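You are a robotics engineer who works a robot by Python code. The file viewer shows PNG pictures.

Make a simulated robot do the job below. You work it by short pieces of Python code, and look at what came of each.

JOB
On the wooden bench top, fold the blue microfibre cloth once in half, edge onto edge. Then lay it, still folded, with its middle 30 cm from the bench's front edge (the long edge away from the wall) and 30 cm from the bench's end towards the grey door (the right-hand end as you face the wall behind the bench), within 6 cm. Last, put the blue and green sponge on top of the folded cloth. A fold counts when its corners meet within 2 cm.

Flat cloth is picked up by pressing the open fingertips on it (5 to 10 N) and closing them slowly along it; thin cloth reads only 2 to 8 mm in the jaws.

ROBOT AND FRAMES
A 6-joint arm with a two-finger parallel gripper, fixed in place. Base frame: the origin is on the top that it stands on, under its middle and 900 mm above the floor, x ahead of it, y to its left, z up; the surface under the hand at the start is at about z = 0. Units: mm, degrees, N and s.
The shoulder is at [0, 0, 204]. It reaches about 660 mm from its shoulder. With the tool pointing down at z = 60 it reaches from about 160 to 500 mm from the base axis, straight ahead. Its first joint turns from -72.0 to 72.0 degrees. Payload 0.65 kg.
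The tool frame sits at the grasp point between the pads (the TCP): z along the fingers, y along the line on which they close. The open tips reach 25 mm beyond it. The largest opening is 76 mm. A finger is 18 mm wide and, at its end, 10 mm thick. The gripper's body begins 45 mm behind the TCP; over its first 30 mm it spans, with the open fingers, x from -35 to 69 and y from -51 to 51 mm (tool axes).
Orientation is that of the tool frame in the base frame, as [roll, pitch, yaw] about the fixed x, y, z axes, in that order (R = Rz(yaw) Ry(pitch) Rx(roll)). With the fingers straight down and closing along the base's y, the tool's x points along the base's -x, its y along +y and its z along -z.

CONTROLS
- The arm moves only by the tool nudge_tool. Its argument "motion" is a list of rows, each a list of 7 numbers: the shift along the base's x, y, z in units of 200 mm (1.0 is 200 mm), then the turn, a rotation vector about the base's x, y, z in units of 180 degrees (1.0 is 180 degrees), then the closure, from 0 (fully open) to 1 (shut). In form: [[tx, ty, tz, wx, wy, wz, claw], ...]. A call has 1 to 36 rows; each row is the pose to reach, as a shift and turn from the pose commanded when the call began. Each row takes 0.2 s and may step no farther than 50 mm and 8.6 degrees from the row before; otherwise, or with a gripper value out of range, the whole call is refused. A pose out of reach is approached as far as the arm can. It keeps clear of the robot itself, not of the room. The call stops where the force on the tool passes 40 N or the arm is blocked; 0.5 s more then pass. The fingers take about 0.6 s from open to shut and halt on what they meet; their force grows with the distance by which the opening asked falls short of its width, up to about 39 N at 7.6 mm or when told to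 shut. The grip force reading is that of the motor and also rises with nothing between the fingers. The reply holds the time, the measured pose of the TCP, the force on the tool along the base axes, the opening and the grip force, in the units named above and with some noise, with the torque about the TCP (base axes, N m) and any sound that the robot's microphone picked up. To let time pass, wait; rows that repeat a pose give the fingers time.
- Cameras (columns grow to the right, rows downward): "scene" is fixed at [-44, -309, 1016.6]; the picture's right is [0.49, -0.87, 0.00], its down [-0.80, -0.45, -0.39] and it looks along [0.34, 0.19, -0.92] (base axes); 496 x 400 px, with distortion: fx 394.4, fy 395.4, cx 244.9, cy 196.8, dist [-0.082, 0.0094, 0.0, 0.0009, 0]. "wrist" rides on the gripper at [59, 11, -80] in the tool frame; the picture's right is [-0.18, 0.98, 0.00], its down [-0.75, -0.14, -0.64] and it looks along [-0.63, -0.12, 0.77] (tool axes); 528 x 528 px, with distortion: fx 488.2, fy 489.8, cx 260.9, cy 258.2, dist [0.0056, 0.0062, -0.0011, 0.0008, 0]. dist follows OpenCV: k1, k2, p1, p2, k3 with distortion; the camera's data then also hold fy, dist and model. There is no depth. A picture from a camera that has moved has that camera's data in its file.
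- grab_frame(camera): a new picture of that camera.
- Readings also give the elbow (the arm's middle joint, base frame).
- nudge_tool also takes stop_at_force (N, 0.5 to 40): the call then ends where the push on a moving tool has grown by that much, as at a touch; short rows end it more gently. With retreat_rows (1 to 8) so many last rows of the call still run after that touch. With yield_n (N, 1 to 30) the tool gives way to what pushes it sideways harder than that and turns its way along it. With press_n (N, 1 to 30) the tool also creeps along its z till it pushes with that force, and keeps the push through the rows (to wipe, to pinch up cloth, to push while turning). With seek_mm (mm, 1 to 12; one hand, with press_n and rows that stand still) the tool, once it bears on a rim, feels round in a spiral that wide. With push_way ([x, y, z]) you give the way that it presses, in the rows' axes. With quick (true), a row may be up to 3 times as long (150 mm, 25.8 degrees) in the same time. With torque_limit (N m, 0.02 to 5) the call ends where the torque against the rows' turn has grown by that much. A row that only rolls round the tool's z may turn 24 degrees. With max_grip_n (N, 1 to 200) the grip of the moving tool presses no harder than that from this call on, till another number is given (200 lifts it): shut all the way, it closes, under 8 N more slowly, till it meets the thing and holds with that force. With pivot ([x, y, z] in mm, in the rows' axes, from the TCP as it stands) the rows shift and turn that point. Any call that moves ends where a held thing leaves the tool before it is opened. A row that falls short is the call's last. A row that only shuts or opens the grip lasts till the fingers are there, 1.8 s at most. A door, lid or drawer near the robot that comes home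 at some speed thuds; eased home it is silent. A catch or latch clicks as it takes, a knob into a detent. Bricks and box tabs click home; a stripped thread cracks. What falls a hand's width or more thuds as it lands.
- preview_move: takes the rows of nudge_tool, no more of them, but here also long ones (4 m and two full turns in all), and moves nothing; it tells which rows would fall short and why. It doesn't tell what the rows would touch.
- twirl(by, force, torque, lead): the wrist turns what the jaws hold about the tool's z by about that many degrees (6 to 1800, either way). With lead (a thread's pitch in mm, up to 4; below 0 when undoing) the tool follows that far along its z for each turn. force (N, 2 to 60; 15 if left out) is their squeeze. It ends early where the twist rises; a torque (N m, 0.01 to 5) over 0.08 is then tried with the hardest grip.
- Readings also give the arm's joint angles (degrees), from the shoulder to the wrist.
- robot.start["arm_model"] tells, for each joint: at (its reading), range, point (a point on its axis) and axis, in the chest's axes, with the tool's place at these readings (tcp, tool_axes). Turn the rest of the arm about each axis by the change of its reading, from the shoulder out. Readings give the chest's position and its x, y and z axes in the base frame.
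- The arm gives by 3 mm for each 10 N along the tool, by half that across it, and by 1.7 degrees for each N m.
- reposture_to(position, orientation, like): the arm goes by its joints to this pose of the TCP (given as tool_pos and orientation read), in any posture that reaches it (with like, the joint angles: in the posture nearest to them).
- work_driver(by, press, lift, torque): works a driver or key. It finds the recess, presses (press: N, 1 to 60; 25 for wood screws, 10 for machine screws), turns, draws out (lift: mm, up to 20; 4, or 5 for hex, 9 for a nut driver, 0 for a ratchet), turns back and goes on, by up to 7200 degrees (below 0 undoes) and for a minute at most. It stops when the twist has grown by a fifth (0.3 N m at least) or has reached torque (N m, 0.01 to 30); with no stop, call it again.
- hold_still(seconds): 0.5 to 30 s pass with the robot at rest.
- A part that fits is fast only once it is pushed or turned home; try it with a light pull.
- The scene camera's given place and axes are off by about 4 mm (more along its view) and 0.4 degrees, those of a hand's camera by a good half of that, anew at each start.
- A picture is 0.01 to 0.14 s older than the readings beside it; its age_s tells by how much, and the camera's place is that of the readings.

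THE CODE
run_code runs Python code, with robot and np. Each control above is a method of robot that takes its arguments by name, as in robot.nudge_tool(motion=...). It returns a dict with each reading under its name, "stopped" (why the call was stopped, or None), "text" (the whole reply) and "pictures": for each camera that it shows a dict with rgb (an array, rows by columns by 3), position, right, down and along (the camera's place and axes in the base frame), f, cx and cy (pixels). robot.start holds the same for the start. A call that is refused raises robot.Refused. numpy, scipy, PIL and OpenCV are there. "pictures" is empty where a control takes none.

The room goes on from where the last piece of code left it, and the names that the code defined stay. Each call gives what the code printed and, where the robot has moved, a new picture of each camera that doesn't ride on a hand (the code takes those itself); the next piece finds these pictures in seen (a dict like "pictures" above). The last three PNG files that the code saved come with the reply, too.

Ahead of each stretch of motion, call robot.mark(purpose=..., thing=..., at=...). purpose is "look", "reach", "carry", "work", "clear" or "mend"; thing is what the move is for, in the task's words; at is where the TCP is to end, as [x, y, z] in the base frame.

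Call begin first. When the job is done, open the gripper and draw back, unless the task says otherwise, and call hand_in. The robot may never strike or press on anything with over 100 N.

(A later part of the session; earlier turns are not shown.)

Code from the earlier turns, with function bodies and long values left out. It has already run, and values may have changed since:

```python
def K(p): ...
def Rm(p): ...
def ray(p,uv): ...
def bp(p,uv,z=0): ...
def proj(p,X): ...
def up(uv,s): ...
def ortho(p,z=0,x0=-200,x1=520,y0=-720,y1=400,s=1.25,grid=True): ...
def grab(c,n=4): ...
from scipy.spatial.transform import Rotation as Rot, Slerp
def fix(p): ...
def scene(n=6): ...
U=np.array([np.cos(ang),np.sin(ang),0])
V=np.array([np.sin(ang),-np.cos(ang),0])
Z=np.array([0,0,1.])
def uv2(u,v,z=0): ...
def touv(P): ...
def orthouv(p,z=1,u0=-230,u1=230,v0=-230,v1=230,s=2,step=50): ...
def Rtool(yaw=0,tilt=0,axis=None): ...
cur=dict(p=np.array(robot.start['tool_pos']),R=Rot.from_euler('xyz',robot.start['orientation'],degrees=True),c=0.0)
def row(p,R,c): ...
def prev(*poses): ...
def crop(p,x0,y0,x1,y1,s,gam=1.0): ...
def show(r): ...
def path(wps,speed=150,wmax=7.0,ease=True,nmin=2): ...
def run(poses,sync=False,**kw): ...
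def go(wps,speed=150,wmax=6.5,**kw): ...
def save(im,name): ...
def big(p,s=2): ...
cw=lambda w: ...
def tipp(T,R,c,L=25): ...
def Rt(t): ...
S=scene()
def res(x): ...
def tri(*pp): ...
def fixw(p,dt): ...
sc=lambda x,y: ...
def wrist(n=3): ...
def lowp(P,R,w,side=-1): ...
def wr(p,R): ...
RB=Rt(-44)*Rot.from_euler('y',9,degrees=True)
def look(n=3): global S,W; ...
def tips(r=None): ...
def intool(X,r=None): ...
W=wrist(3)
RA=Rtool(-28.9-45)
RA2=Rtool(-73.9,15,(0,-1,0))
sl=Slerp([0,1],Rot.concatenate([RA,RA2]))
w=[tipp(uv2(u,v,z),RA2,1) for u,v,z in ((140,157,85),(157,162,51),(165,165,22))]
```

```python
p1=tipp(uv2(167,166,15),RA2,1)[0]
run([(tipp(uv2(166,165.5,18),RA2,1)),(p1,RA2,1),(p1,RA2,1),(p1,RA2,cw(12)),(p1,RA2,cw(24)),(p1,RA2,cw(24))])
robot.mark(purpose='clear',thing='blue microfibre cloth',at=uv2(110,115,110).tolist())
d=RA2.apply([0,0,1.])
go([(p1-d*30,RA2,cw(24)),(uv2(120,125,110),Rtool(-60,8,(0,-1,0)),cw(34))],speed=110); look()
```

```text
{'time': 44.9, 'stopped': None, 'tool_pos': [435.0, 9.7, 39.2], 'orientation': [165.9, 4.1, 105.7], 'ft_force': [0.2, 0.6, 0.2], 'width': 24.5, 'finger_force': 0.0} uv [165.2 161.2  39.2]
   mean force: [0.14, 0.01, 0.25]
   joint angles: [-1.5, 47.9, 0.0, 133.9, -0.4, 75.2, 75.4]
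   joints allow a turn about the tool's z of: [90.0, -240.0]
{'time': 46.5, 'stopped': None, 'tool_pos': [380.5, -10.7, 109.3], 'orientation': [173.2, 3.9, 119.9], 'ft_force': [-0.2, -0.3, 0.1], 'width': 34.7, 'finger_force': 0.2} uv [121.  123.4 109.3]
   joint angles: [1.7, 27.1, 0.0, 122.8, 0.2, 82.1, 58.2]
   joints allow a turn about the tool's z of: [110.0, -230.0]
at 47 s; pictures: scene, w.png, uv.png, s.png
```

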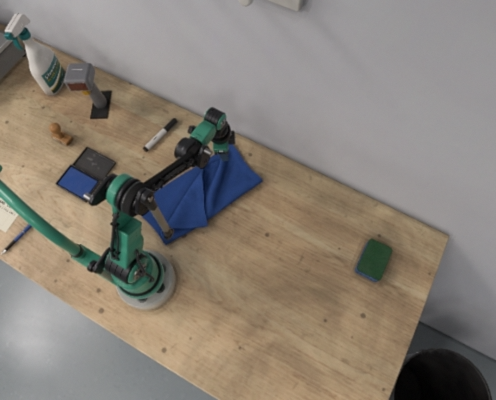

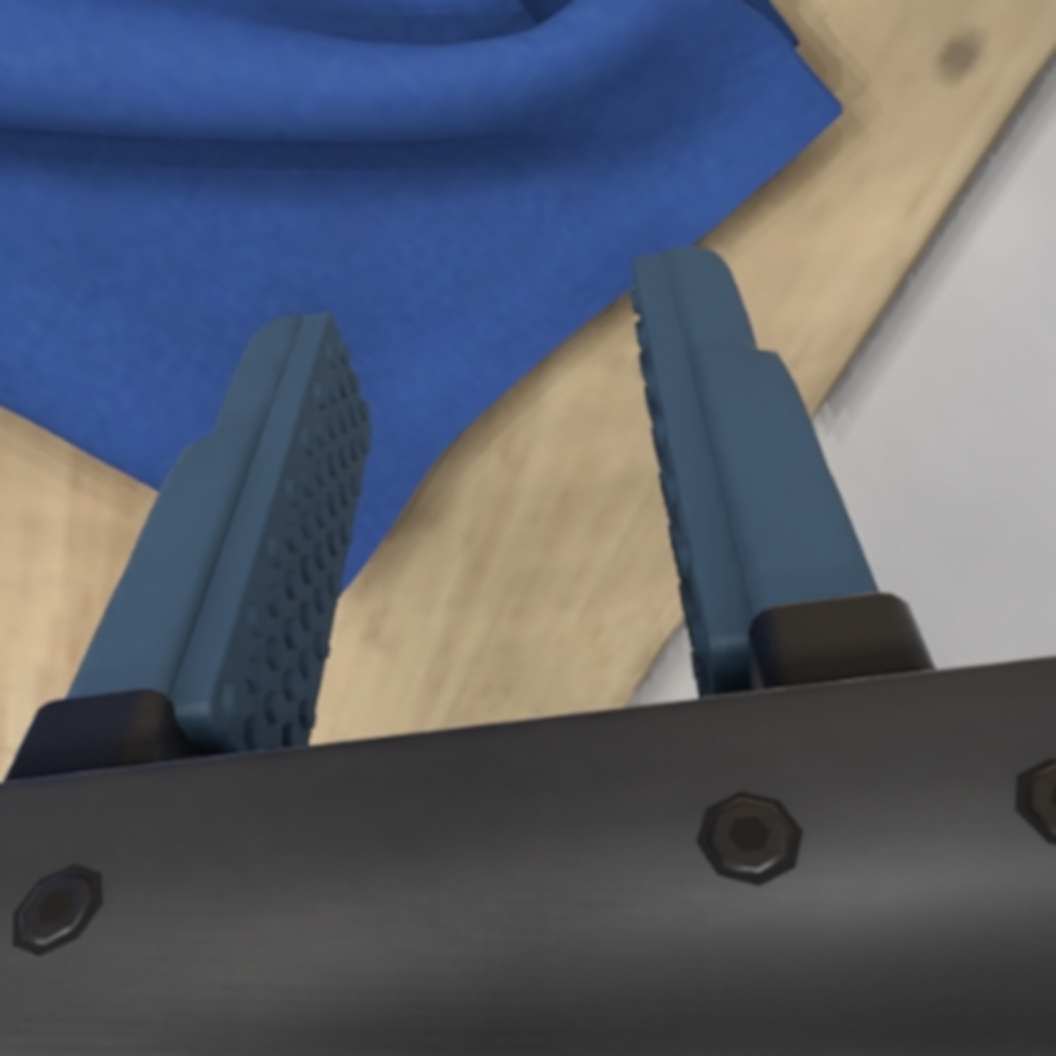

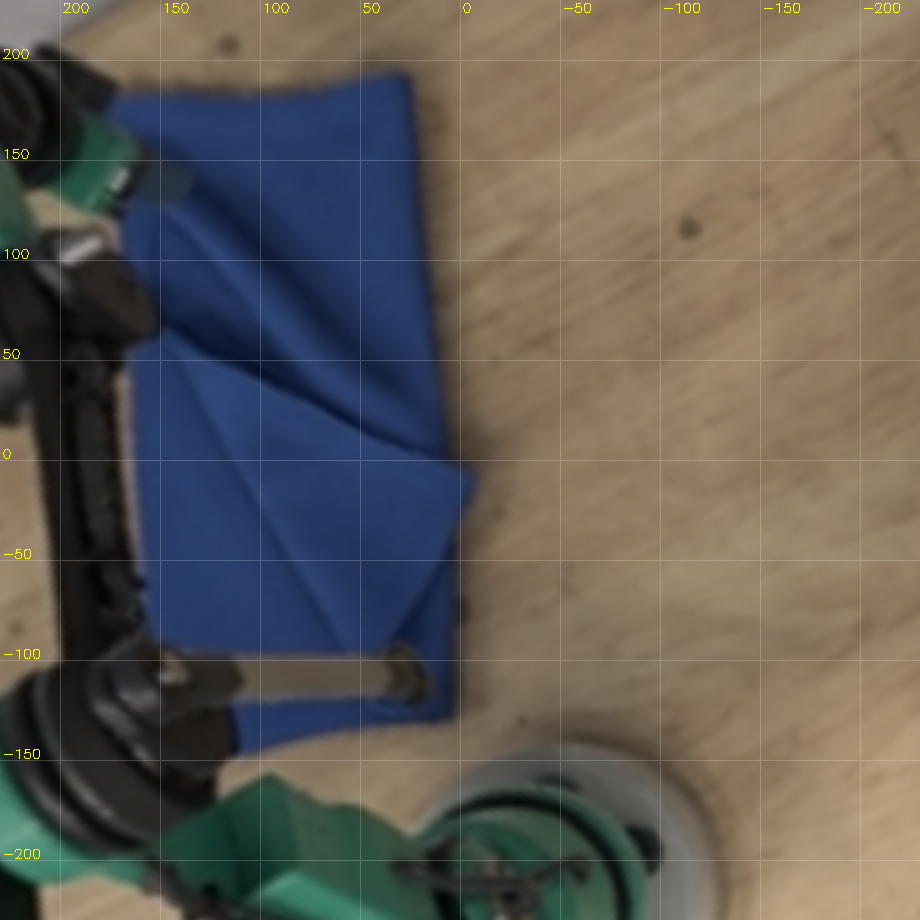

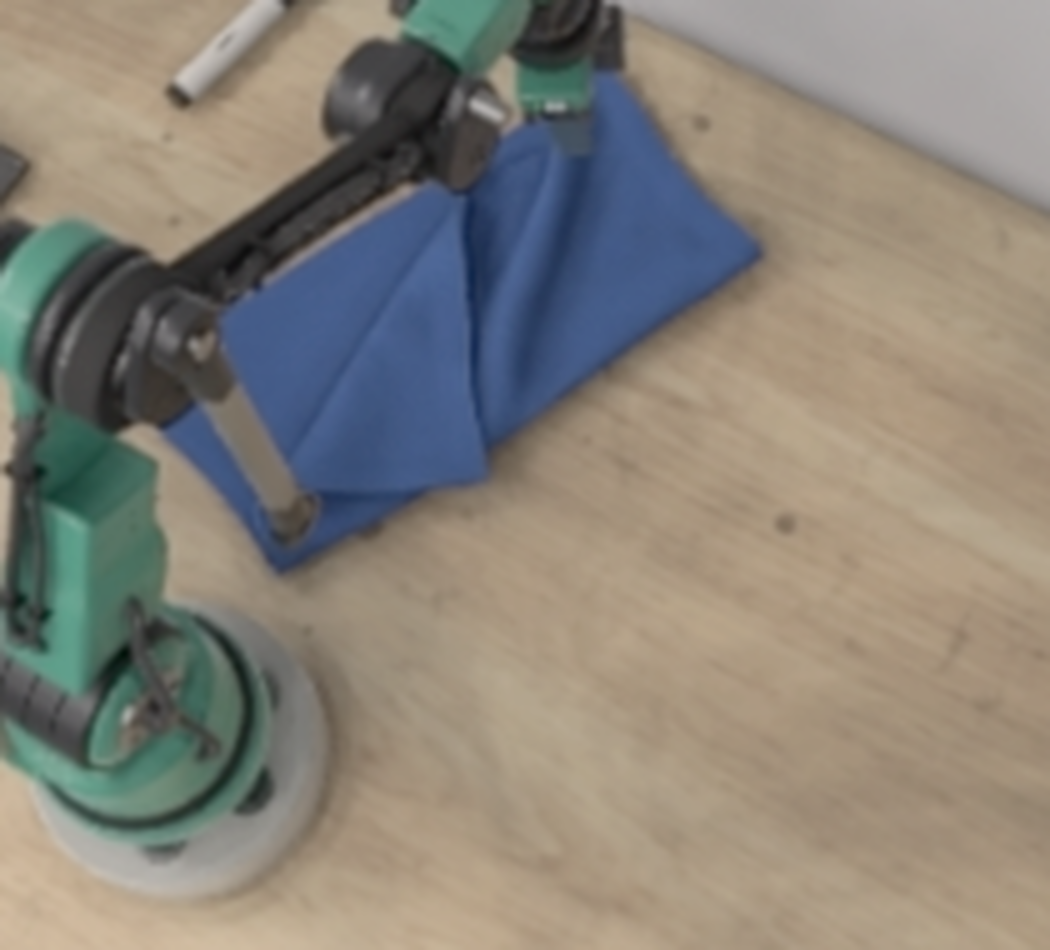

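```python
for z in (5,8,11): print('B',z,touv(bp(W,up([[841,108]],2),z)))
print('A',touv(bp(W,up([[797,46]],2),2)))
for z in (12,19): print('C',z,touv(bp(S,sc(486,481),z)),'half edge',touv(bp(S,sc(473,380),z)),'side',touv(bp(S,sc(400,491),z)))
print('crease',touv(bp(S,np.vstack([sc(490,447),sc(600,370),sc(380,520),sc(283,575)]),7)))
save(crop(S,170,195,240,255,14,0.6),'z.png')
def Rhead(h,t,lean=0):
    """tool leaning t deg, pointing along heading h (deg, in u-v), closing in that vertical plane; -y finger is the lower one"""
    hd=np.cos(np.radians(h))*U+np.sin(np.radians(h))*V
    return Rot.from_rotvec(np.radians(t)*np.cross(hd,Z))*Rtool(-28.9-h)*Rot.from_euler('y',lean,degrees=True)
print((Rhead(0,44,9)*RB.inv()).magnitude())
for h,t,l in [(-25,44,12),(-30,44,10),(-35,44,5),(-40,44,0),(-45,44,0),(-25,40,10),(-50,46,0)]:
    R=Rhead(h,t,l); print(h,t,l,wr(*lowp(uv2(-2,-18,10),R,34)[:2]),wr(*lowp(uv2(0,-19,18),R,3)[:2]))
```

```text
B 5 [[177.1 180.    5. ]]
B 8 [[176.9 178.2   8. ]]
B 11 [[176.6 176.4  11. ]]
A [[176.8 165.6   2. ]]
C 12 [[-12.5  -9.8  12. ]] half edge [[41.6 13.  12. ]] side [[  6.8 -51.9  12. ]]
C 19 [[-14.9 -10.5  19. ]] half edge [[38.9 12.2 19. ]] side [[  4.4 -52.2  19. ]]
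crease [[   4.8    2.2    7. ]
 [  11.8   76.1    7. ]
 [   0.   -68.6    7. ]
 [   0.4 -127.2    7. ]]
1.0806923499953961e-16
-25 44 12 {'r': 285, 'z': 156, 'j1': np.float64(36.6), 'j2': np.float64(43.0), 'j4': np.float64(165.9)} {'r': 290, 'z': 153, 'j1': np.float64(38.1), 'j2': np.float64(44.3), 'j4': np.float64(165.5)}
-30 44 10 {'r': 287, 'z': 157, 'j1': np.float64(35.8), 'j2': np.float64(42.9), 'j4': np.float64(165.3)} {'r': 292, 'z': 154, 'j1': np.float64(37.2), 'j2': np.float64(44.3), 'j4': np.float64(164.7)}
-35 44 5 {'r': 282, 'z': 159, 'j1': np.float64(36.5), 'j2': np.float64(41.9), 'j4': np.float64(166.1)} {'r': 288, 'z': 156, 'j1': np.float64(37.7), 'j2': np.float64(43.4), 'j4': np.float64(165.3)}
-40 44 0 {'r': 277, 'z': 159, 'j1': np.float64(37.3), 'j2': np.float64(41.4), 'j4': np.float64(167.0)} {'r': 284, 'z': 156, 'j1': np.float64(38.5), 'j2': np.float64(42.9), 'j4': np.float64(166.0)}
-45 44 0 {'r': 284, 'z': 159, 'j1': np.float64(35.7), 'j2': np.float64(41.9), 'j4': np.float64(165.4)} {'r': 292, 'z': 156, 'j1': np.float64(36.7), 'j2': np.float64(43.5), 'j4': np.float64(164.4)}
-25 40 10 {'r': 274, 'z': 165, 'j1': np.float64(35.6), 'j2': np.float64(39.1), 'j4': np.float64(166.1)} {'r': 280, 'z': 163, 'j1': np.float64(37.3), 'j2': np.float64(40.3), 'j4': np.float64(165.4)}
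-50 46 0 {'r': 295, 'z': 155, 'j1': np.float64(34.6), 'j2': np.float64(44.3), 'j4': np.float64(164.1)} {'r': 302, 'z': 152, 'j1': np.float64(35.4), 'j2': np.float64(46.0), 'j4': np.float64(163.0)}
at 47 s; pictures: z.png
```

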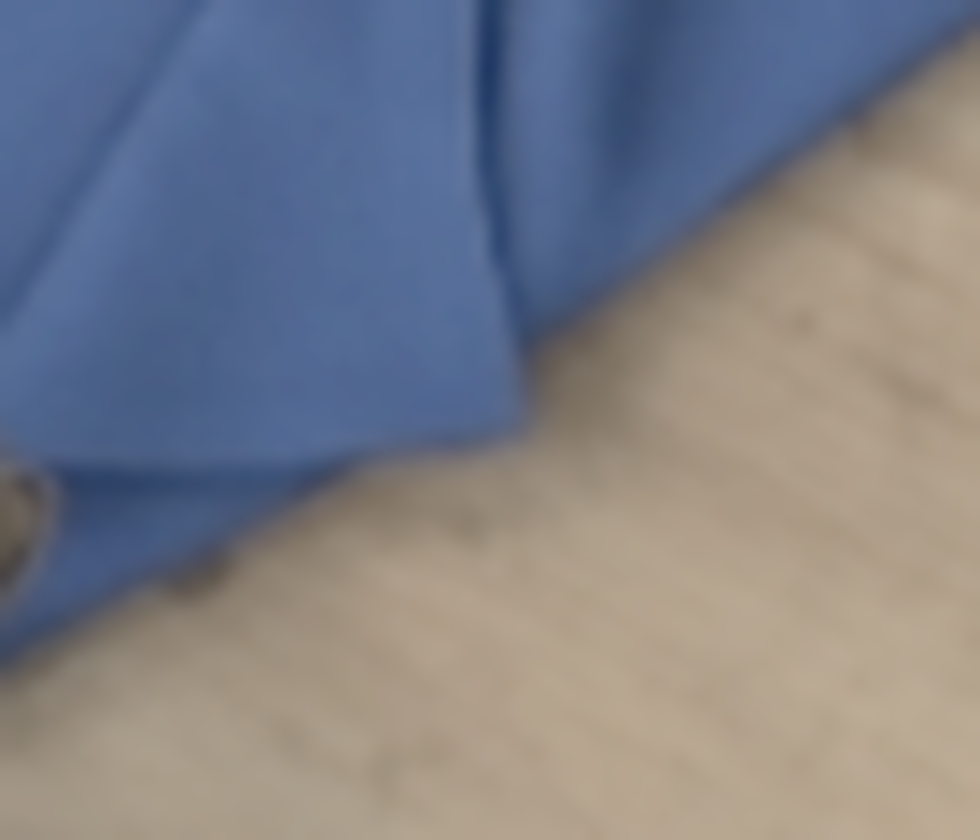

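```python
Sprev=S
RC=Rhead(-30,43,12)
hd=np.array([np.cos(np.radians(-30)),np.sin(np.radians(-30))])
G=np.array([-3,-15.5]); Ppre=G-30*hd
sl=Slerp([0,1],Rot.concatenate([cur['R'],RC]))
w=[(uv2(45,55,105),sl(0.5),cw(34)),lowp(uv2(*(Ppre+[2,2]),48),sl(0.9),34),lowp(uv2(*Ppre,13),RC,34)]
print(prev(*[(a,b) for a,b,c in w]),wr(*lowp(uv2(*G,9),RC,34)[:2]))
robot.mark(purpose='reach',thing='near corner of the blue microfibre cloth',at=lowp(uv2(*G,10),RC,34)[0].tolist())
go(w,speed=130); look(); print(tips())
```

```text
would fall short: row 2, 3 (row 2: joint 5 at its end (1 is at the shoulder); short by 19.0 mm and 7.0 degrees; no clear posture reaches the last pose from here; it does with the tool turned by [-15.0, -2.0, 2.0] degrees about the base axes) {'r': 293, 'z': 157, 'j1': np.float64(34.6), 'j2': np.float64(43.4), 'j4': np.float64(163.9)}
{'time': 49.4, 'stopped': None, 'tool_pos': [218.0, -76.5, 87.3], 'orientation': [144.6, -9.7, 175.7], 'ft_force': [0.1, -0.8, -0.5], 'width': 34.7, 'finger_force': 0.1} uv [-15.1  12.9  87.3]
   joint angles: [36.7, 23.8, 0.0, 146.5, 27.4, 115.2, -23.2]
   out of reach, approached as far as the arm can: row 12 (row 12: joint 5 at its end (1 is at the shoulder); short by 4.0 mm and 1.0 degrees)
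   joints allow a turn about the tool's z of: [190.0, -150.0]
(array([-17. ,   8.1,  57.3]), array([10.2, -0.6, 77.1]))
at 49 s; pictures: scene, w.png, uv.png, s.png
```

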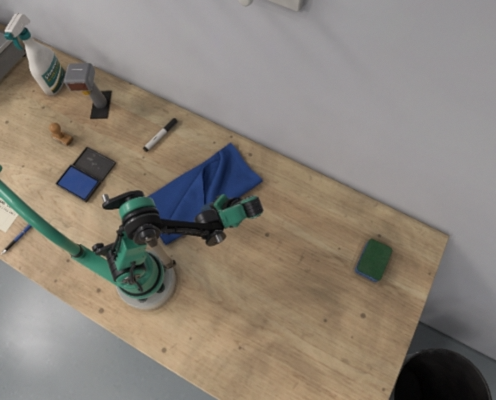

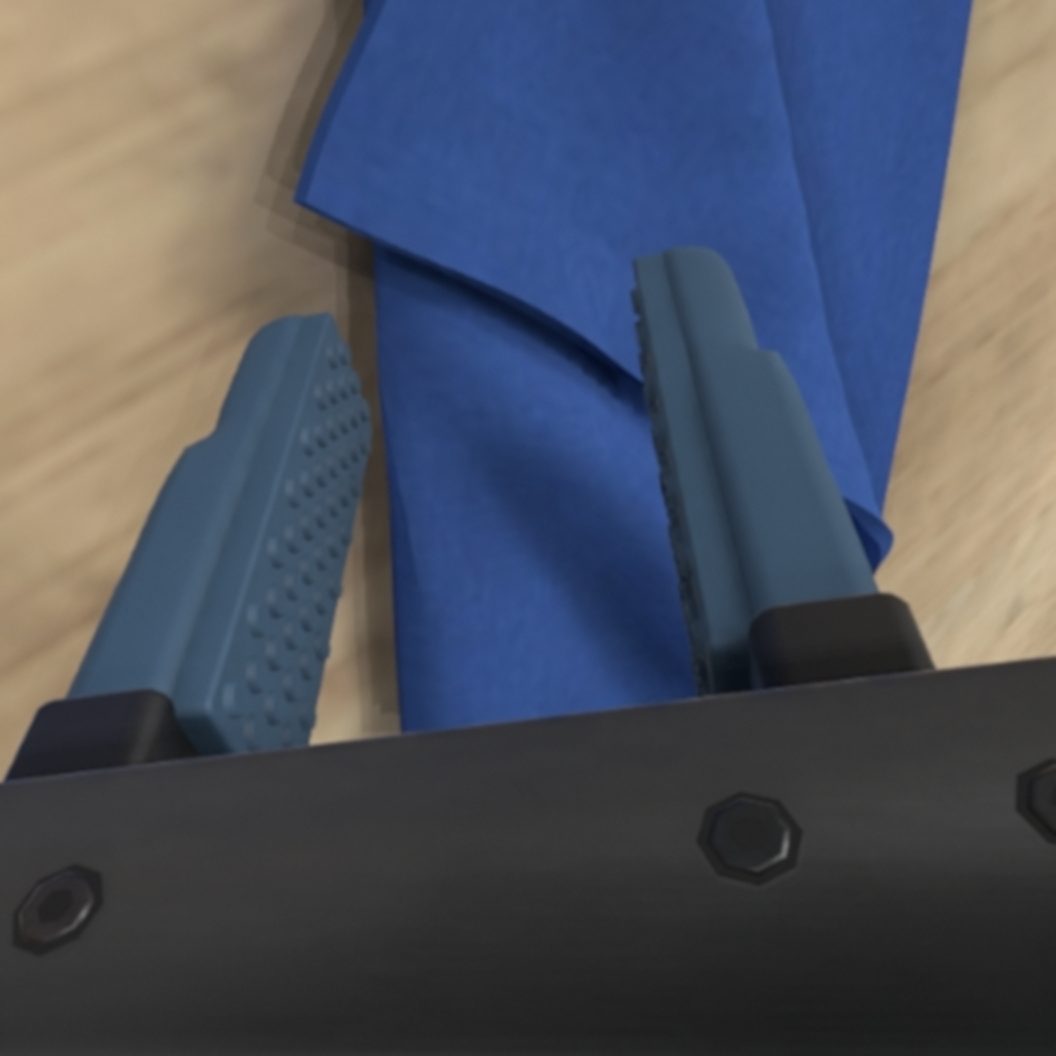

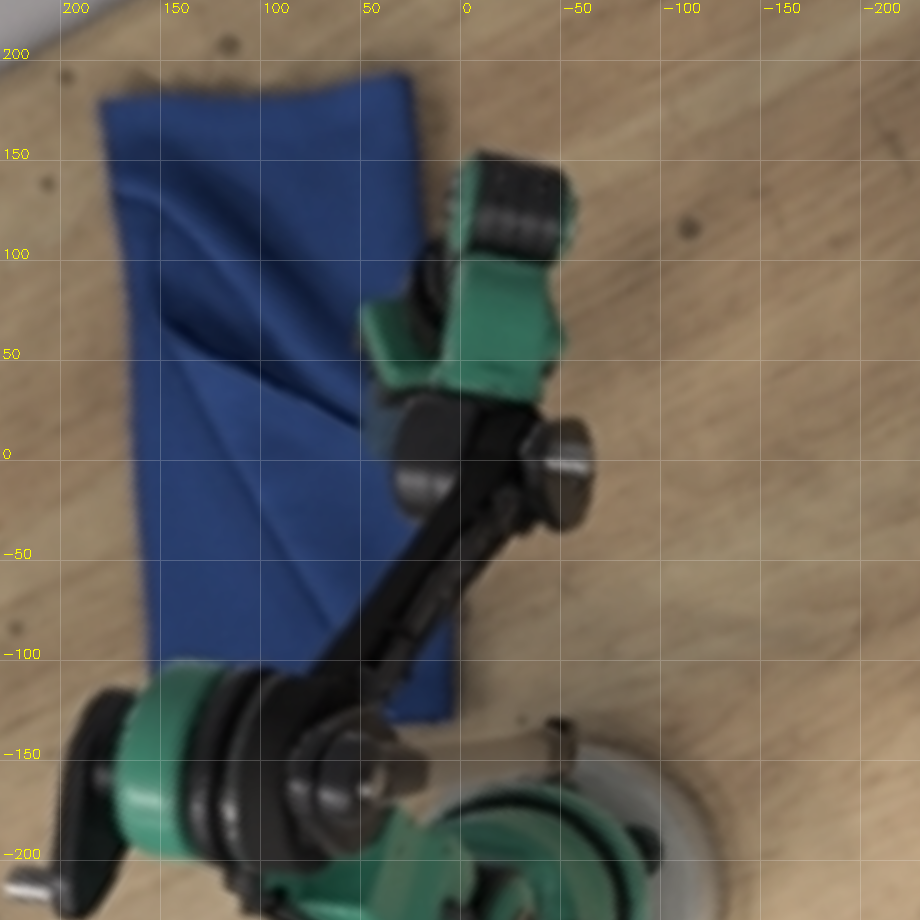

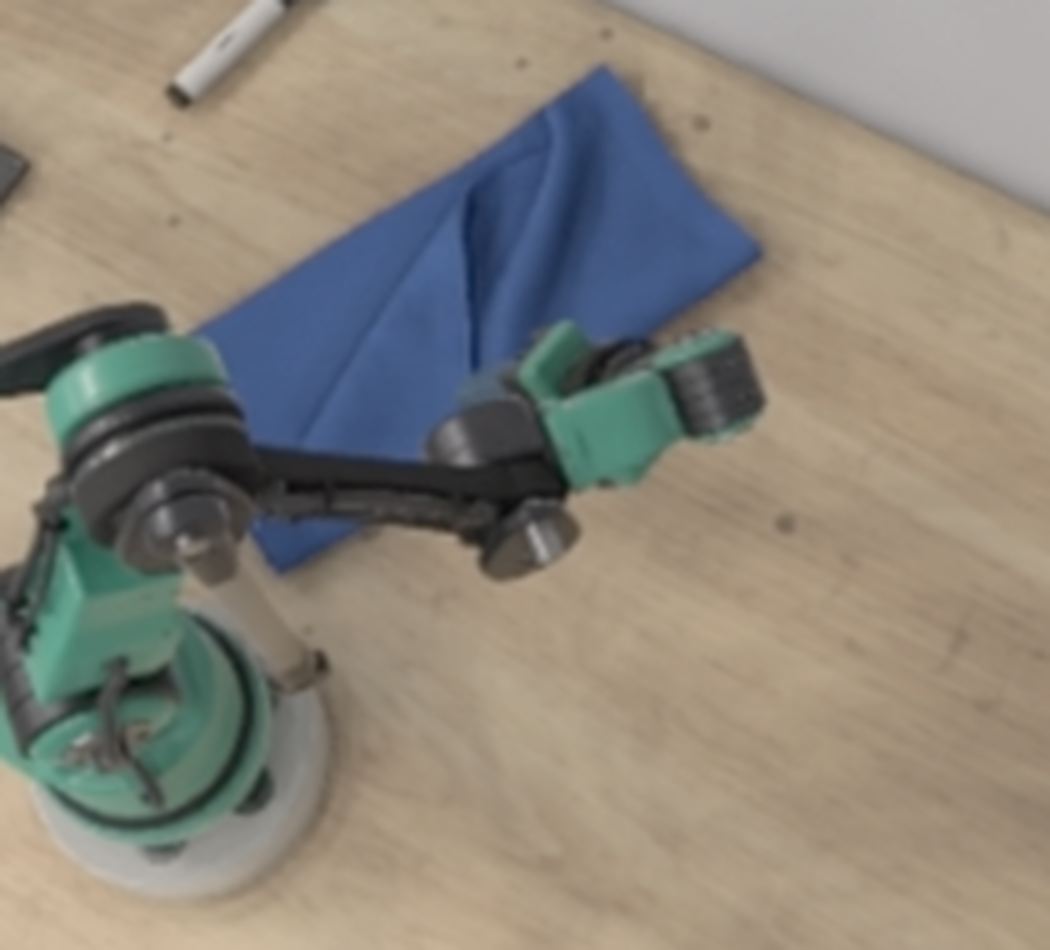

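```python
def sync():
    r=last; cur['p']=np.array(r['tool_pos'],float); cur['R']=Rot.from_euler('xyz',r['orientation'],degrees=True)
sync(); Wd=W
X,e=tri((Wd,up([[296,202]],2)),(Sprev,up([[533,432]],14)+[170,195])); print('C',touv(X),e)
for z in (10,14,18): print(z,touv(bp(Wd,up([[296,202],[372,240],[372,0]],2),z)).round(1).tolist())
print('crease',touv(bp(Wd,up([[374,260],[385,420],[400,730]],2),7)).round(1).tolist())
def ik(p,R):
    d=R.apply([0,0,1.]); q=np.array(p)-166*d; q=q-np.array([-0.2,-1.7,0]); r=np.hypot(q[0],q[1]); z=q[2]
    a=r-100; b=z-204; D=np.hypot(a,b)
    m=np.degrees(np.arctan2(a,b)); h=np.degrees(np.arccos(min(1,D/400)))
    er=np.array([q[0],q[1],0])/r
    return np.array([-np.degrees(np.arctan2(q[1],q[0])),m-h,m+h,np.degrees(np.arccos(d@er)),D])
print(ik(cur['p'],cur['R']))
for h in (-15,-20,-25,-30,-35):
  for t in (34,37,40):
    for l in (0,5):
        R=Rhead(h,t,l); hd=np.array([np.cos(np.radians(h)),np.sin(np.radians(h))])
        J=np.array([ik(*lowp(uv2(*(G-s*hd),z),R,w_)[:2]) for s,z,w_ in ((26,9,30),(0,8,30),(0,16,3))])
        if J[:,2].max()<167 and J[:,3].max()<115.5: print(h,t,l,J[:,2].max().round(1),J[:,3].max().round(1))
```

```text
C [-28.5 -11.8  63.7] [1.6, 1.6]
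10 [[-7.4, -9.5, 10.0], [6.0, -4.2, 10.0], [4.7, -40.4, 10.0]]
14 [[-8.9, -9.6, 14.0], [4.2, -4.5, 14.0], [3.0, -39.8, 14.0]]
18 [[-10.3, -9.7, 18.0], [2.5, -4.7, 18.0], [1.2, -39.1, 18.0]]
crease [[7.9, -0.7, 7.0], [11.2, 28.0, 7.0], [17.4, 95.2, 7.0]]
[ 36.4  23.5 146.4 115.1 191.2]
-30 34 5 166.3 114.7
at 49 s; pictures: none, as the robot has not moved
```

```python
G=np.array([2,-14.]); best=[]
for h in range(-45,0,3):
  for t in range(30,44,1):
    for l in range(-8,16,2):
        R=Rhead(h,t,l); hd=np.array([np.cos(np.radians(h)),np.sin(np.radians(h))])
        J=np.array([ik(*lowp(uv2(*(G-s*hd),z),R,w_)[:2]) for s,z,w_ in ((24,9,28),(0,7.5,28),(0,16,3))])
        if J[:,2].max()<166.5 and J[:,3].max()<114.6: best.append((t,h,l,J[:,2].max().round(1),J[:,3].max().round(1)))
best.sort(reverse=True); print([tuple(map(float,b)) for b in best[:14]])
```

```text
[(34.0, -24.0, 8.0, 166.4, 114.5), (34.0, -33.0, 4.0, 166.0, 114.5), (34.0, -36.0, 2.0, 166.3, 114.1), (34.0, -45.0, -2.0, 166.0, 114.6), (33.0, -21.0, 10.0, 166.0, 114.3), (33.0, -24.0, 8.0, 166.2, 113.8), (33.0, -27.0, 6.0, 166.4, 113.3), (33.0, -30.0, 6.0, 165.7, 114.1), (33.0, -33.0, 4.0, 165.9, 113.7), (33.0, -36.0, 4.0, 165.2, 114.5), (33.0, -36.0, 2.0, 166.2, 113.3), (33.0, -39.0, 2.0, 165.4, 114.2), (33.0, -39.0, 0.0, 166.5, 113.0), (33.0, -42.0, 0.0, 165.7, 113.9)]
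at 49 s; pictures: none, as the robot has not moved
```

```python
RC=Rhead(-32,34,4.5); hd=np.array([np.cos(np.radians(-32)),np.sin(np.radians(-32))])
Ppre=G-27*hd
w=[lowp(uv2(*(Ppre+[-1,1]),32),RC,30),lowp(uv2(*Ppre,11),RC,30)]
t=prev(*[(a,b) for a,b,c in w+[lowp(uv2(*G,8),RC,30),lowp(uv2(*G,16),RC,3)]]); print(t)
if t.startswith('every'):
    go(w,speed=70); W=wrist(3); save(big(W),'w.png'); print(tips())
```

```text
every row is in reach
{'time': 50.9, 'stopped': None, 'tool_pos': [205.7, -76.4, 40.0], 'orientation': [145.8, -3.8, -174.7], 'ft_force': [0.2, 0.3, 0.4], 'width': 30.4, 'finger_force': 0.1} uv [-21.    2.1  40. ]
   joint angles: [36.9, 35.7, 0.0, 161.6, 24.7, 114.7, -35.6]
   joints allow a turn about the tool's z of: [200.0, -130.0]
(array([-20.9,  -0.3,  10.8]), array([  0.6, -13.5,  27.9]))
at 51 s; pictures: scene, w.png
```

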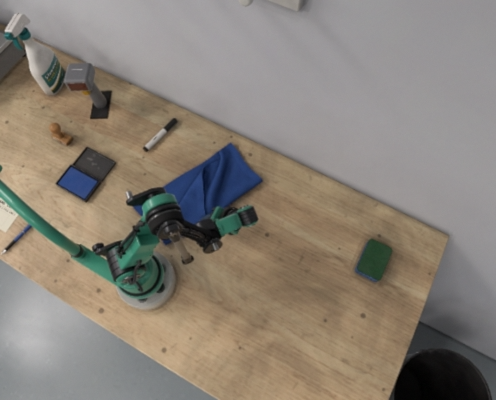

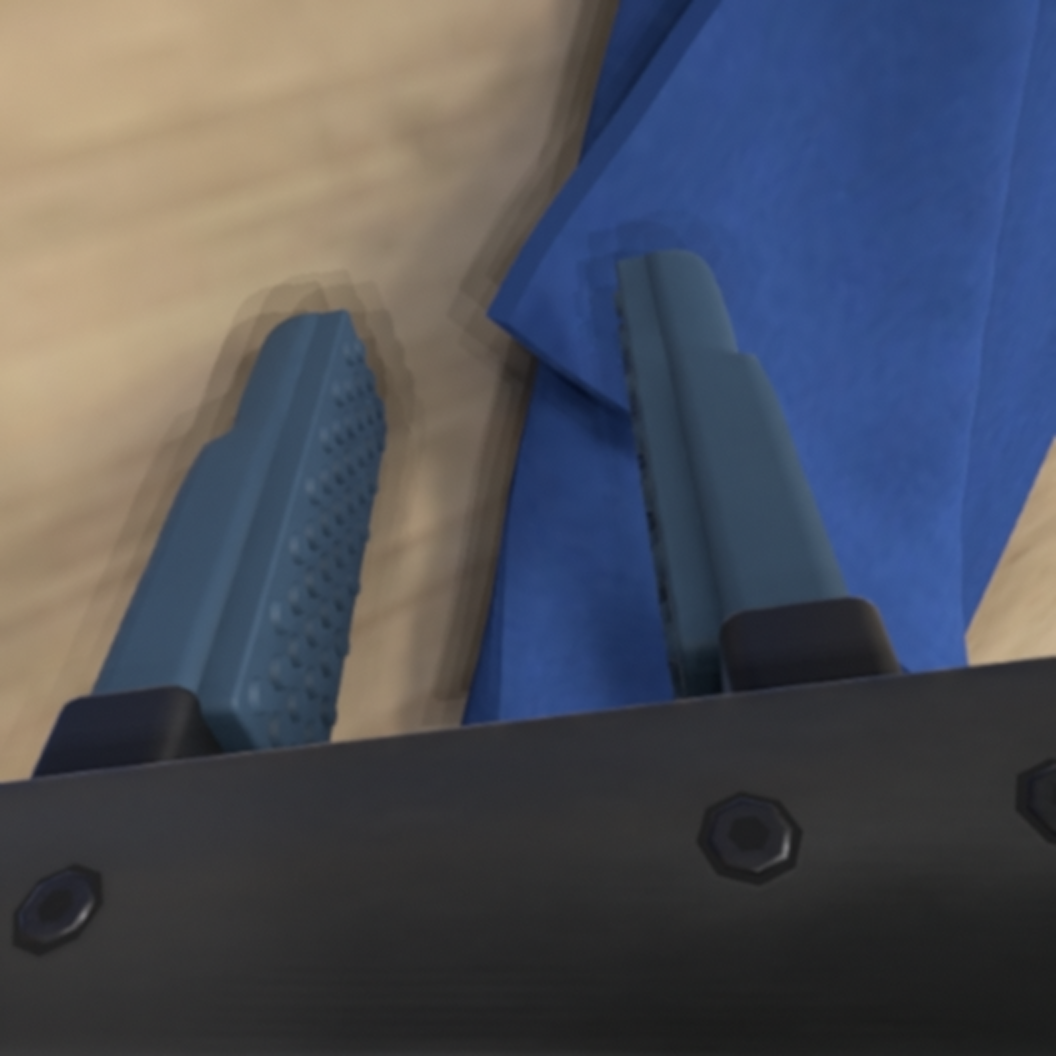

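```python
We=W
X,e=tri((Wd,up([[296,202]],2)),(We,up([[488,316]],2))); print('C',touv(X),e,intool(X))
X2,e=tri((Wd,up([[305,201]],2)),(We,up([[508,320]],2))); print('C top',touv(X2),e)
for z in (4,7): print('crease',touv(bp(We,up([[618,0],[580,160],[535,365],[510,490],[465,720]],2),z)).round(1).tolist())
save(crop(We,150,100,330,260,6,0.6),'z.png')
```

```text
C [-11.5  -9.8  21.2] [0.0, 0.0] [ 3.3  1.3 23.9]
C top [-11.7 -10.3  25.6] [0.1, 0.1]
crease [[6.8, -50.4, 4.0], [8.0, -30.5, 4.0], [10.3, -1.8, 4.0], [12.4, 18.0, 4.0], [17.1, 59.9, 4.0]]
crease [[4.6, -49.7, 7.0], [5.7, -30.3, 7.0], [8.1, -2.3, 7.0], [10.1, 16.9, 7.0], [14.6, 57.7, 7.0]]
at 51 s; pictures: z.png
```

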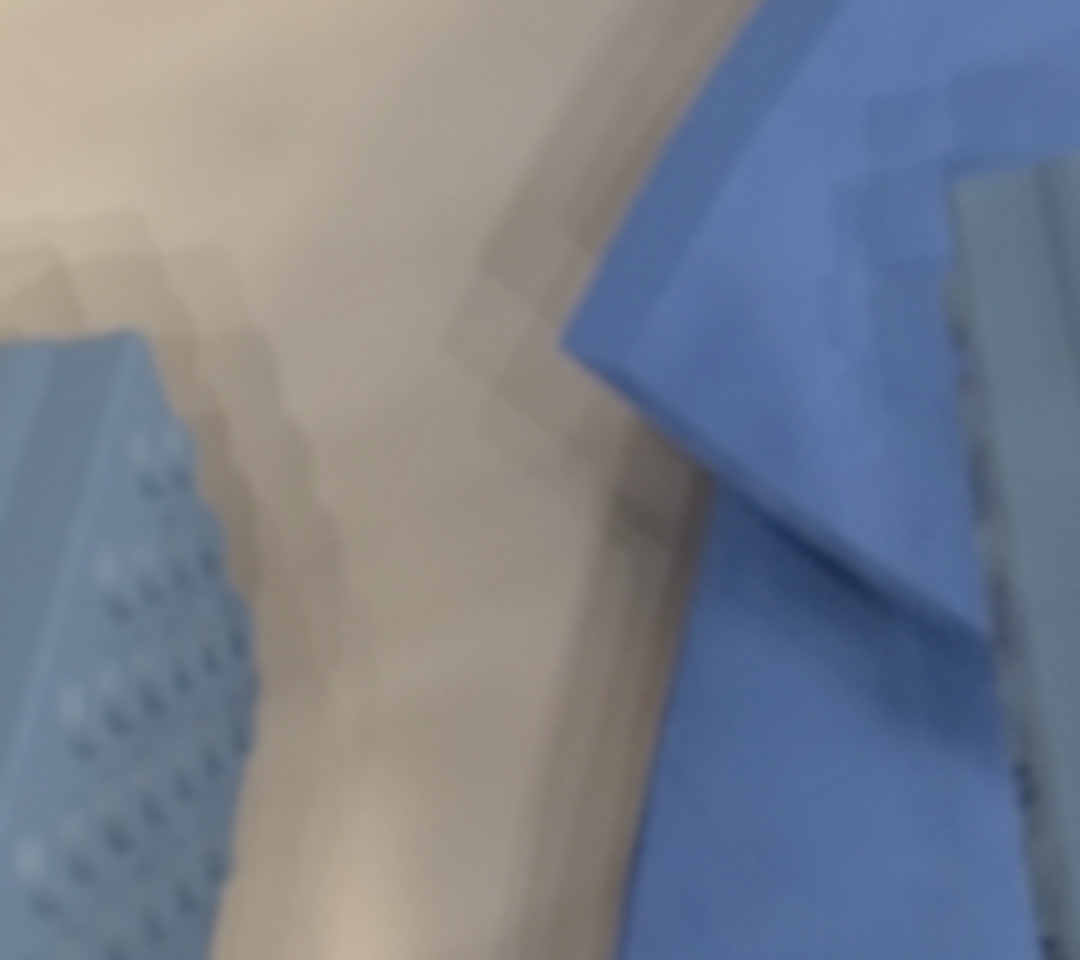

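```python
G=np.array([-4.0,-16.0])
seq=[(21,10.5,38,34),(15,10,38,38),(9,10,38,38),(4,10,38,38),(0,10,38,38),(0,13,38,38),(-.5,17,31,38),(-1,19.5,24,31),(-1.5,21,17,24),(-2,21,10,17),(-2,21,0,10),(-2,21,0,3),(-2,21,0,3),(-2,21,0,3)]
ps=[(lowp(uv2(*(G-s*hd),z),RC,wc)[0],RC,cw(w_)) for s,z,w_,wc in seq]
t=prev(*[(a,b) for a,b,c in ps]); print(t)
if t.startswith('every'):
    r=run(ps); print(tips()); W=wrist(3); save(big(W),'w.png')
```

```text
every row is in reach
{'time': 53.8, 'stopped': None, 'tool_pos': [200.3, -63.2, 41.7], 'orientation': [145.9, -3.8, -174.7], 'ft_force': [-0.5, 0.4, 0.4], 'width': 2.5, 'finger_force': 39.4} uv [-12.   -9.   41.7]
   mean force: [0.0, 0.32, -0.15]
   joint angles: [35.4, 33.2, 0.0, 163.2, 25.3, 114.0, -34.1]
   joints allow a turn about the tool's z of: [200.0, -130.0]
(array([ -2.1, -17.5,  20.3]), array([ -0.3, -18.6,  21.7]))
at 54 s; pictures: scene, w.png
```

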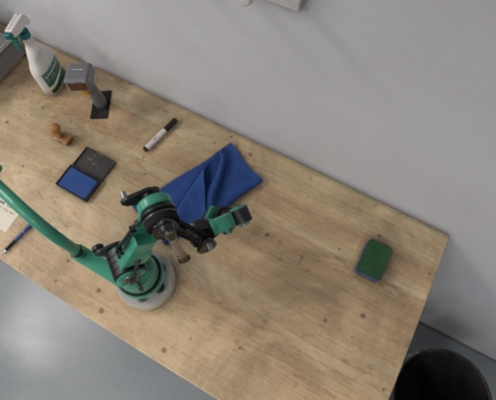

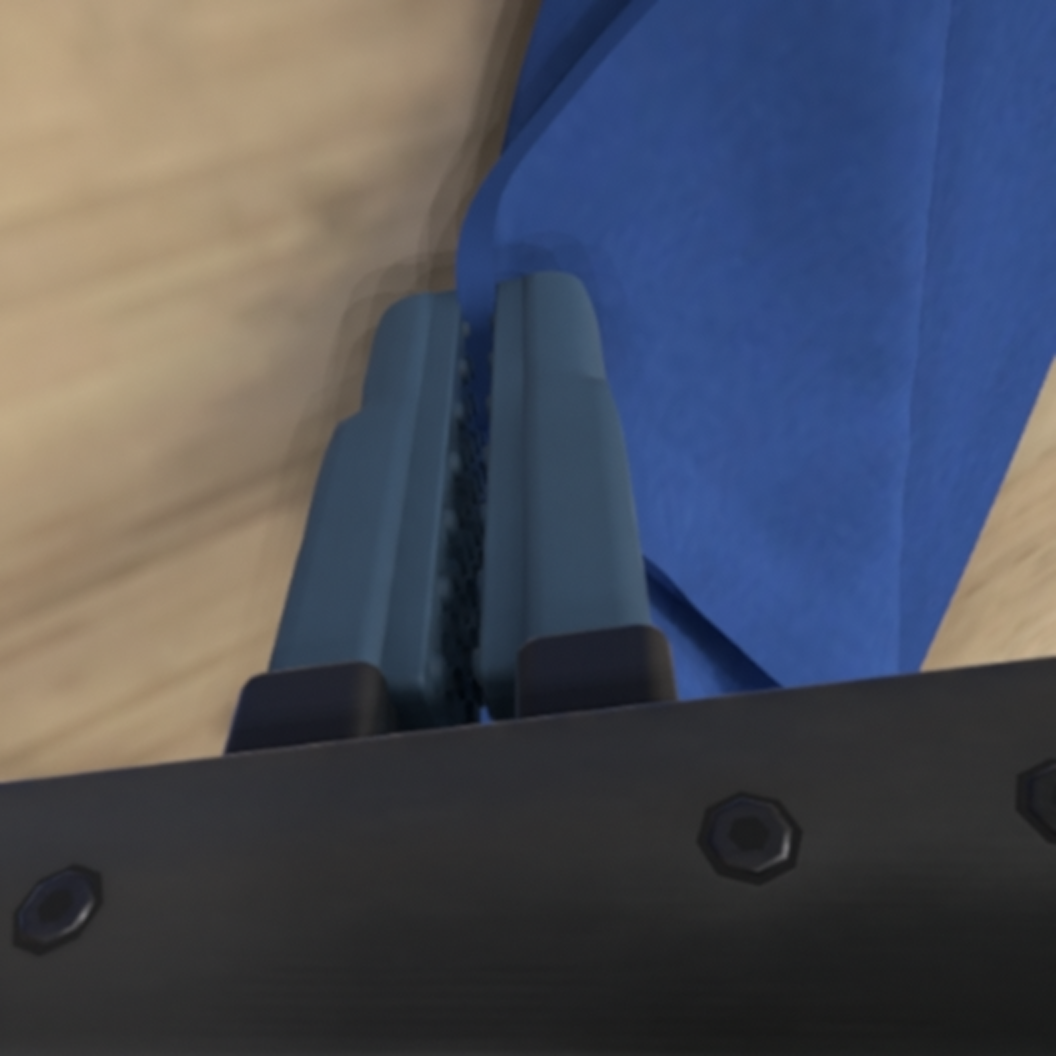

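```python
RD=Rhead(-38,-24); sl=Slerp([0,1],Rot.concatenate([RC,RD]))
w=[tipp(uv2(u,v,z),sl(t),1) for u,v,z,t in ((10,-24,55,0.08),(42,-48,90,0.35),(82,-84,102,0.7),(114,-112,84,1))]
w2=[tipp(uv2(u,v,z),RD,1) for u,v,z in ((136,-132,52),(152,-150,14),(158,-162,14))]
t=prev(*[(a,b) for a,b,c in path(w+w2,speed=120)]); print(t)
print([ik(a,b).round().tolist() for a,b,c in w+w2])
if t.startswith('every'):
    robot.mark(purpose='work',thing='near corner of the blue microfibre cloth',at=w2[1][0].tolist())
    go(w,speed=80); look(); print(tips())
```

```text
every row is in reach
[[30.0, 16.0, 151.0, 109.0, 153.0], [11.0, -15.0, 128.0, 96.0, 129.0], [-24.0, -23.0, 119.0, 92.0, 130.0], [-48.0, -0.0, 137.0, 105.0, 147.0], [-53.0, 15.0, 149.0, 106.0, 156.0], [-58.0, 30.0, 160.0, 108.0, 170.0], [-60.0, 31.0, 159.0, 108.0, 175.0]]
{'time': 57.5, 'stopped': None, 'tool_pos': [169.2, 107.2, 106.6], 'orientation': [-156.4, 0.1, -171.2], 'ft_force': [0.9, -0.1, -0.3], 'width': 2.5, 'finger_force': 39.0} uv [ 122.1 -118.6  106.6]
   joint angles: [-47.6, -0.7, 0.0, 136.4, -19.0, 104.5, 36.3]
   joints allow a turn about the tool's z of: [130.0, -200.0]
(array([ 113.3, -111.7,   84.2]), array([ 115.1, -113.1,   83.2]))
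at 58 s; pictures: scene, w.png, uv.png, s.png
```

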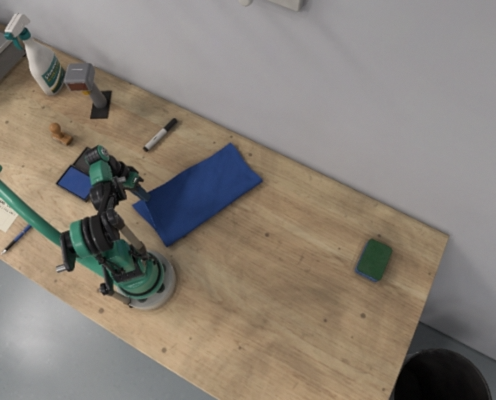

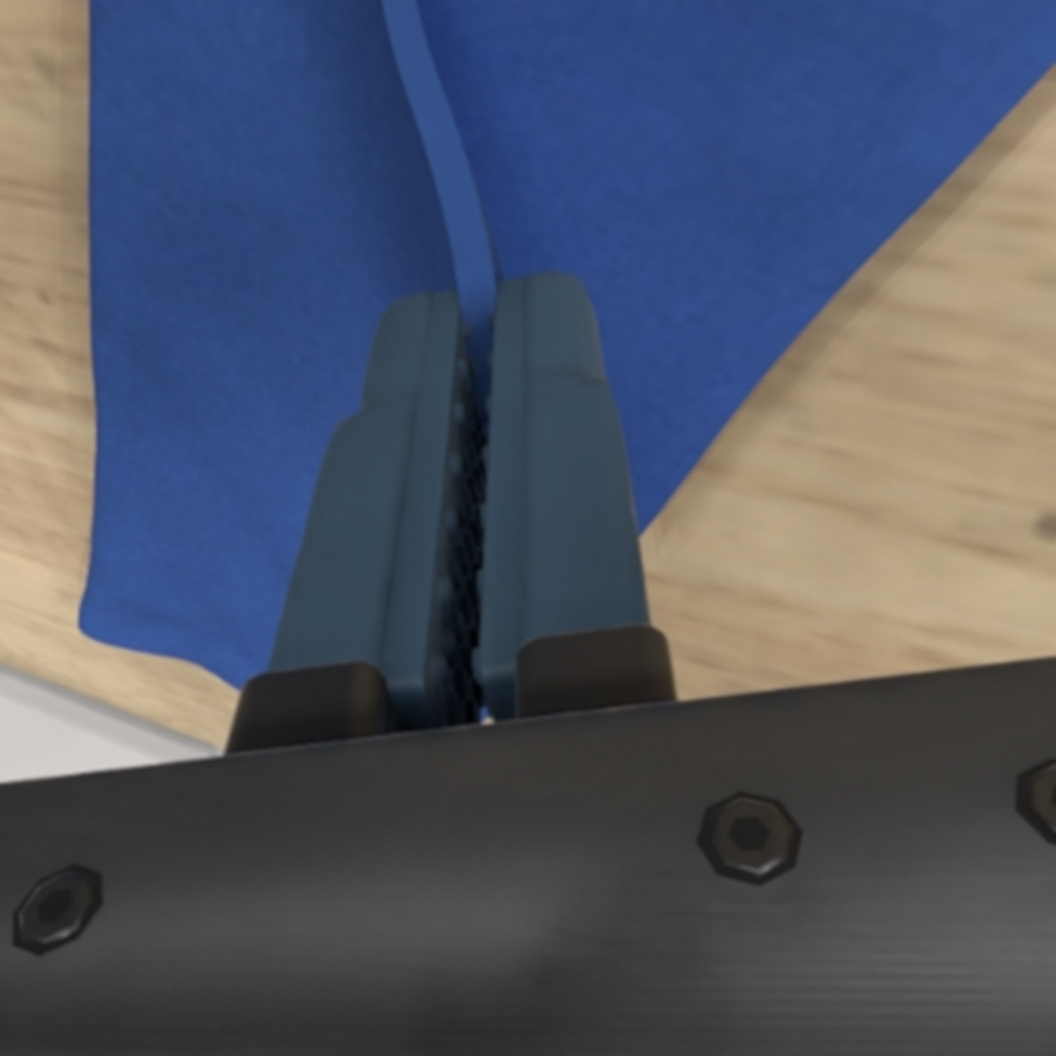

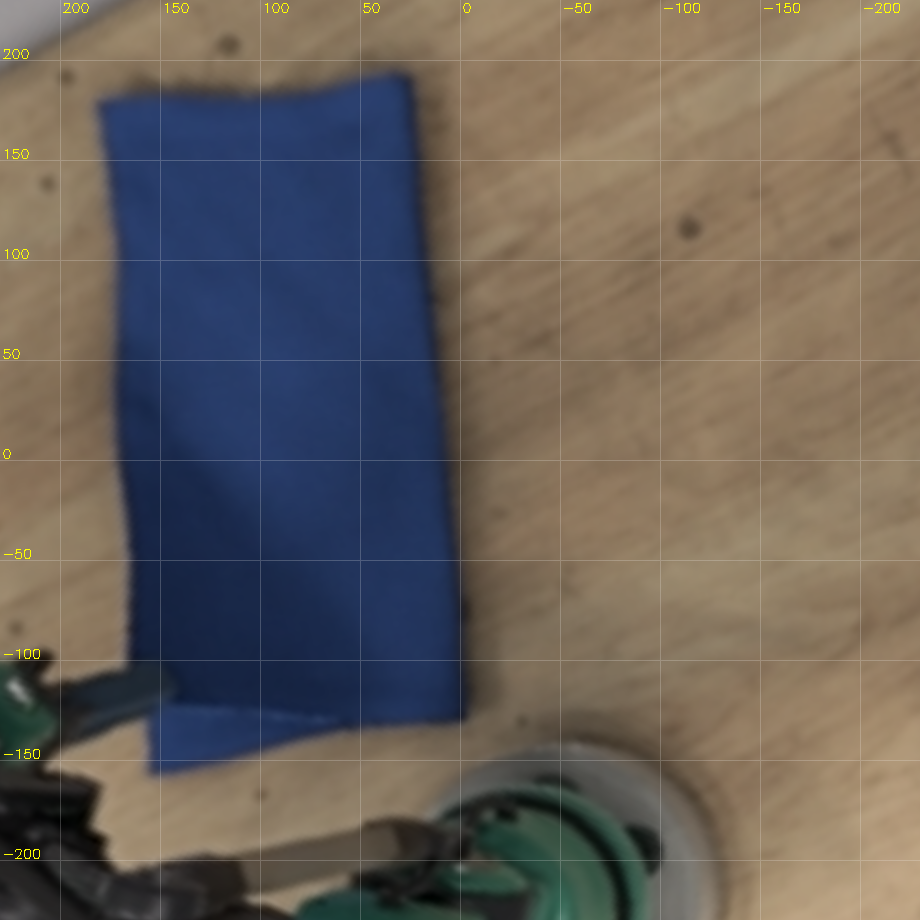

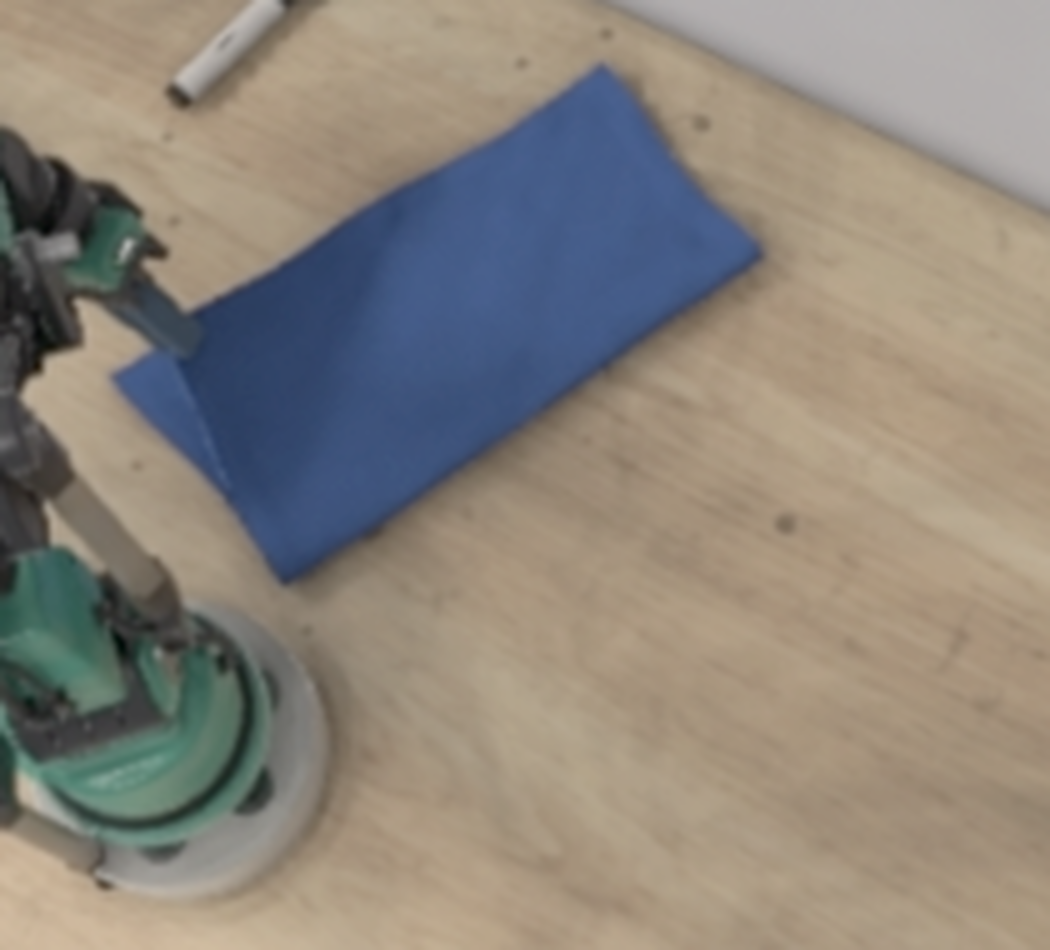

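```python
w=[tipp(uv2(u,v,z),RD,1) for u,v,z in ((124,-124,78),(136,-137,52),(143,-144,28))]
go(w,speed=45); look(); print(tips())
save(orthouv(W,4,60,200,-200,-60,6,10),'wo.png'); save(big(W),'w.png'); save(orthouv(S),'uv.png')
```

```text
{'time': 60.1, 'stopped': None, 'tool_pos': [155.2, 148.0, 49.9], 'orientation': [-156.4, 0.1, -171.2], 'ft_force': [-0.1, -0.2, -0.4], 'width': 2.5, 'finger_force': 39.1} uv [ 151.1 -150.6   49.9]
   joint angles: [-55.9, 23.9, 0.0, 157.1, -16.7, 107.0, 44.5]
   joints allow a turn about the tool's z of: [120.0, -210.0]
(array([ 142.3, -143.7,   27.5]), array([ 144.1, -145.1,   26.5]))
at 60 s; pictures: scene, wo.png, w.png, uv.png
```

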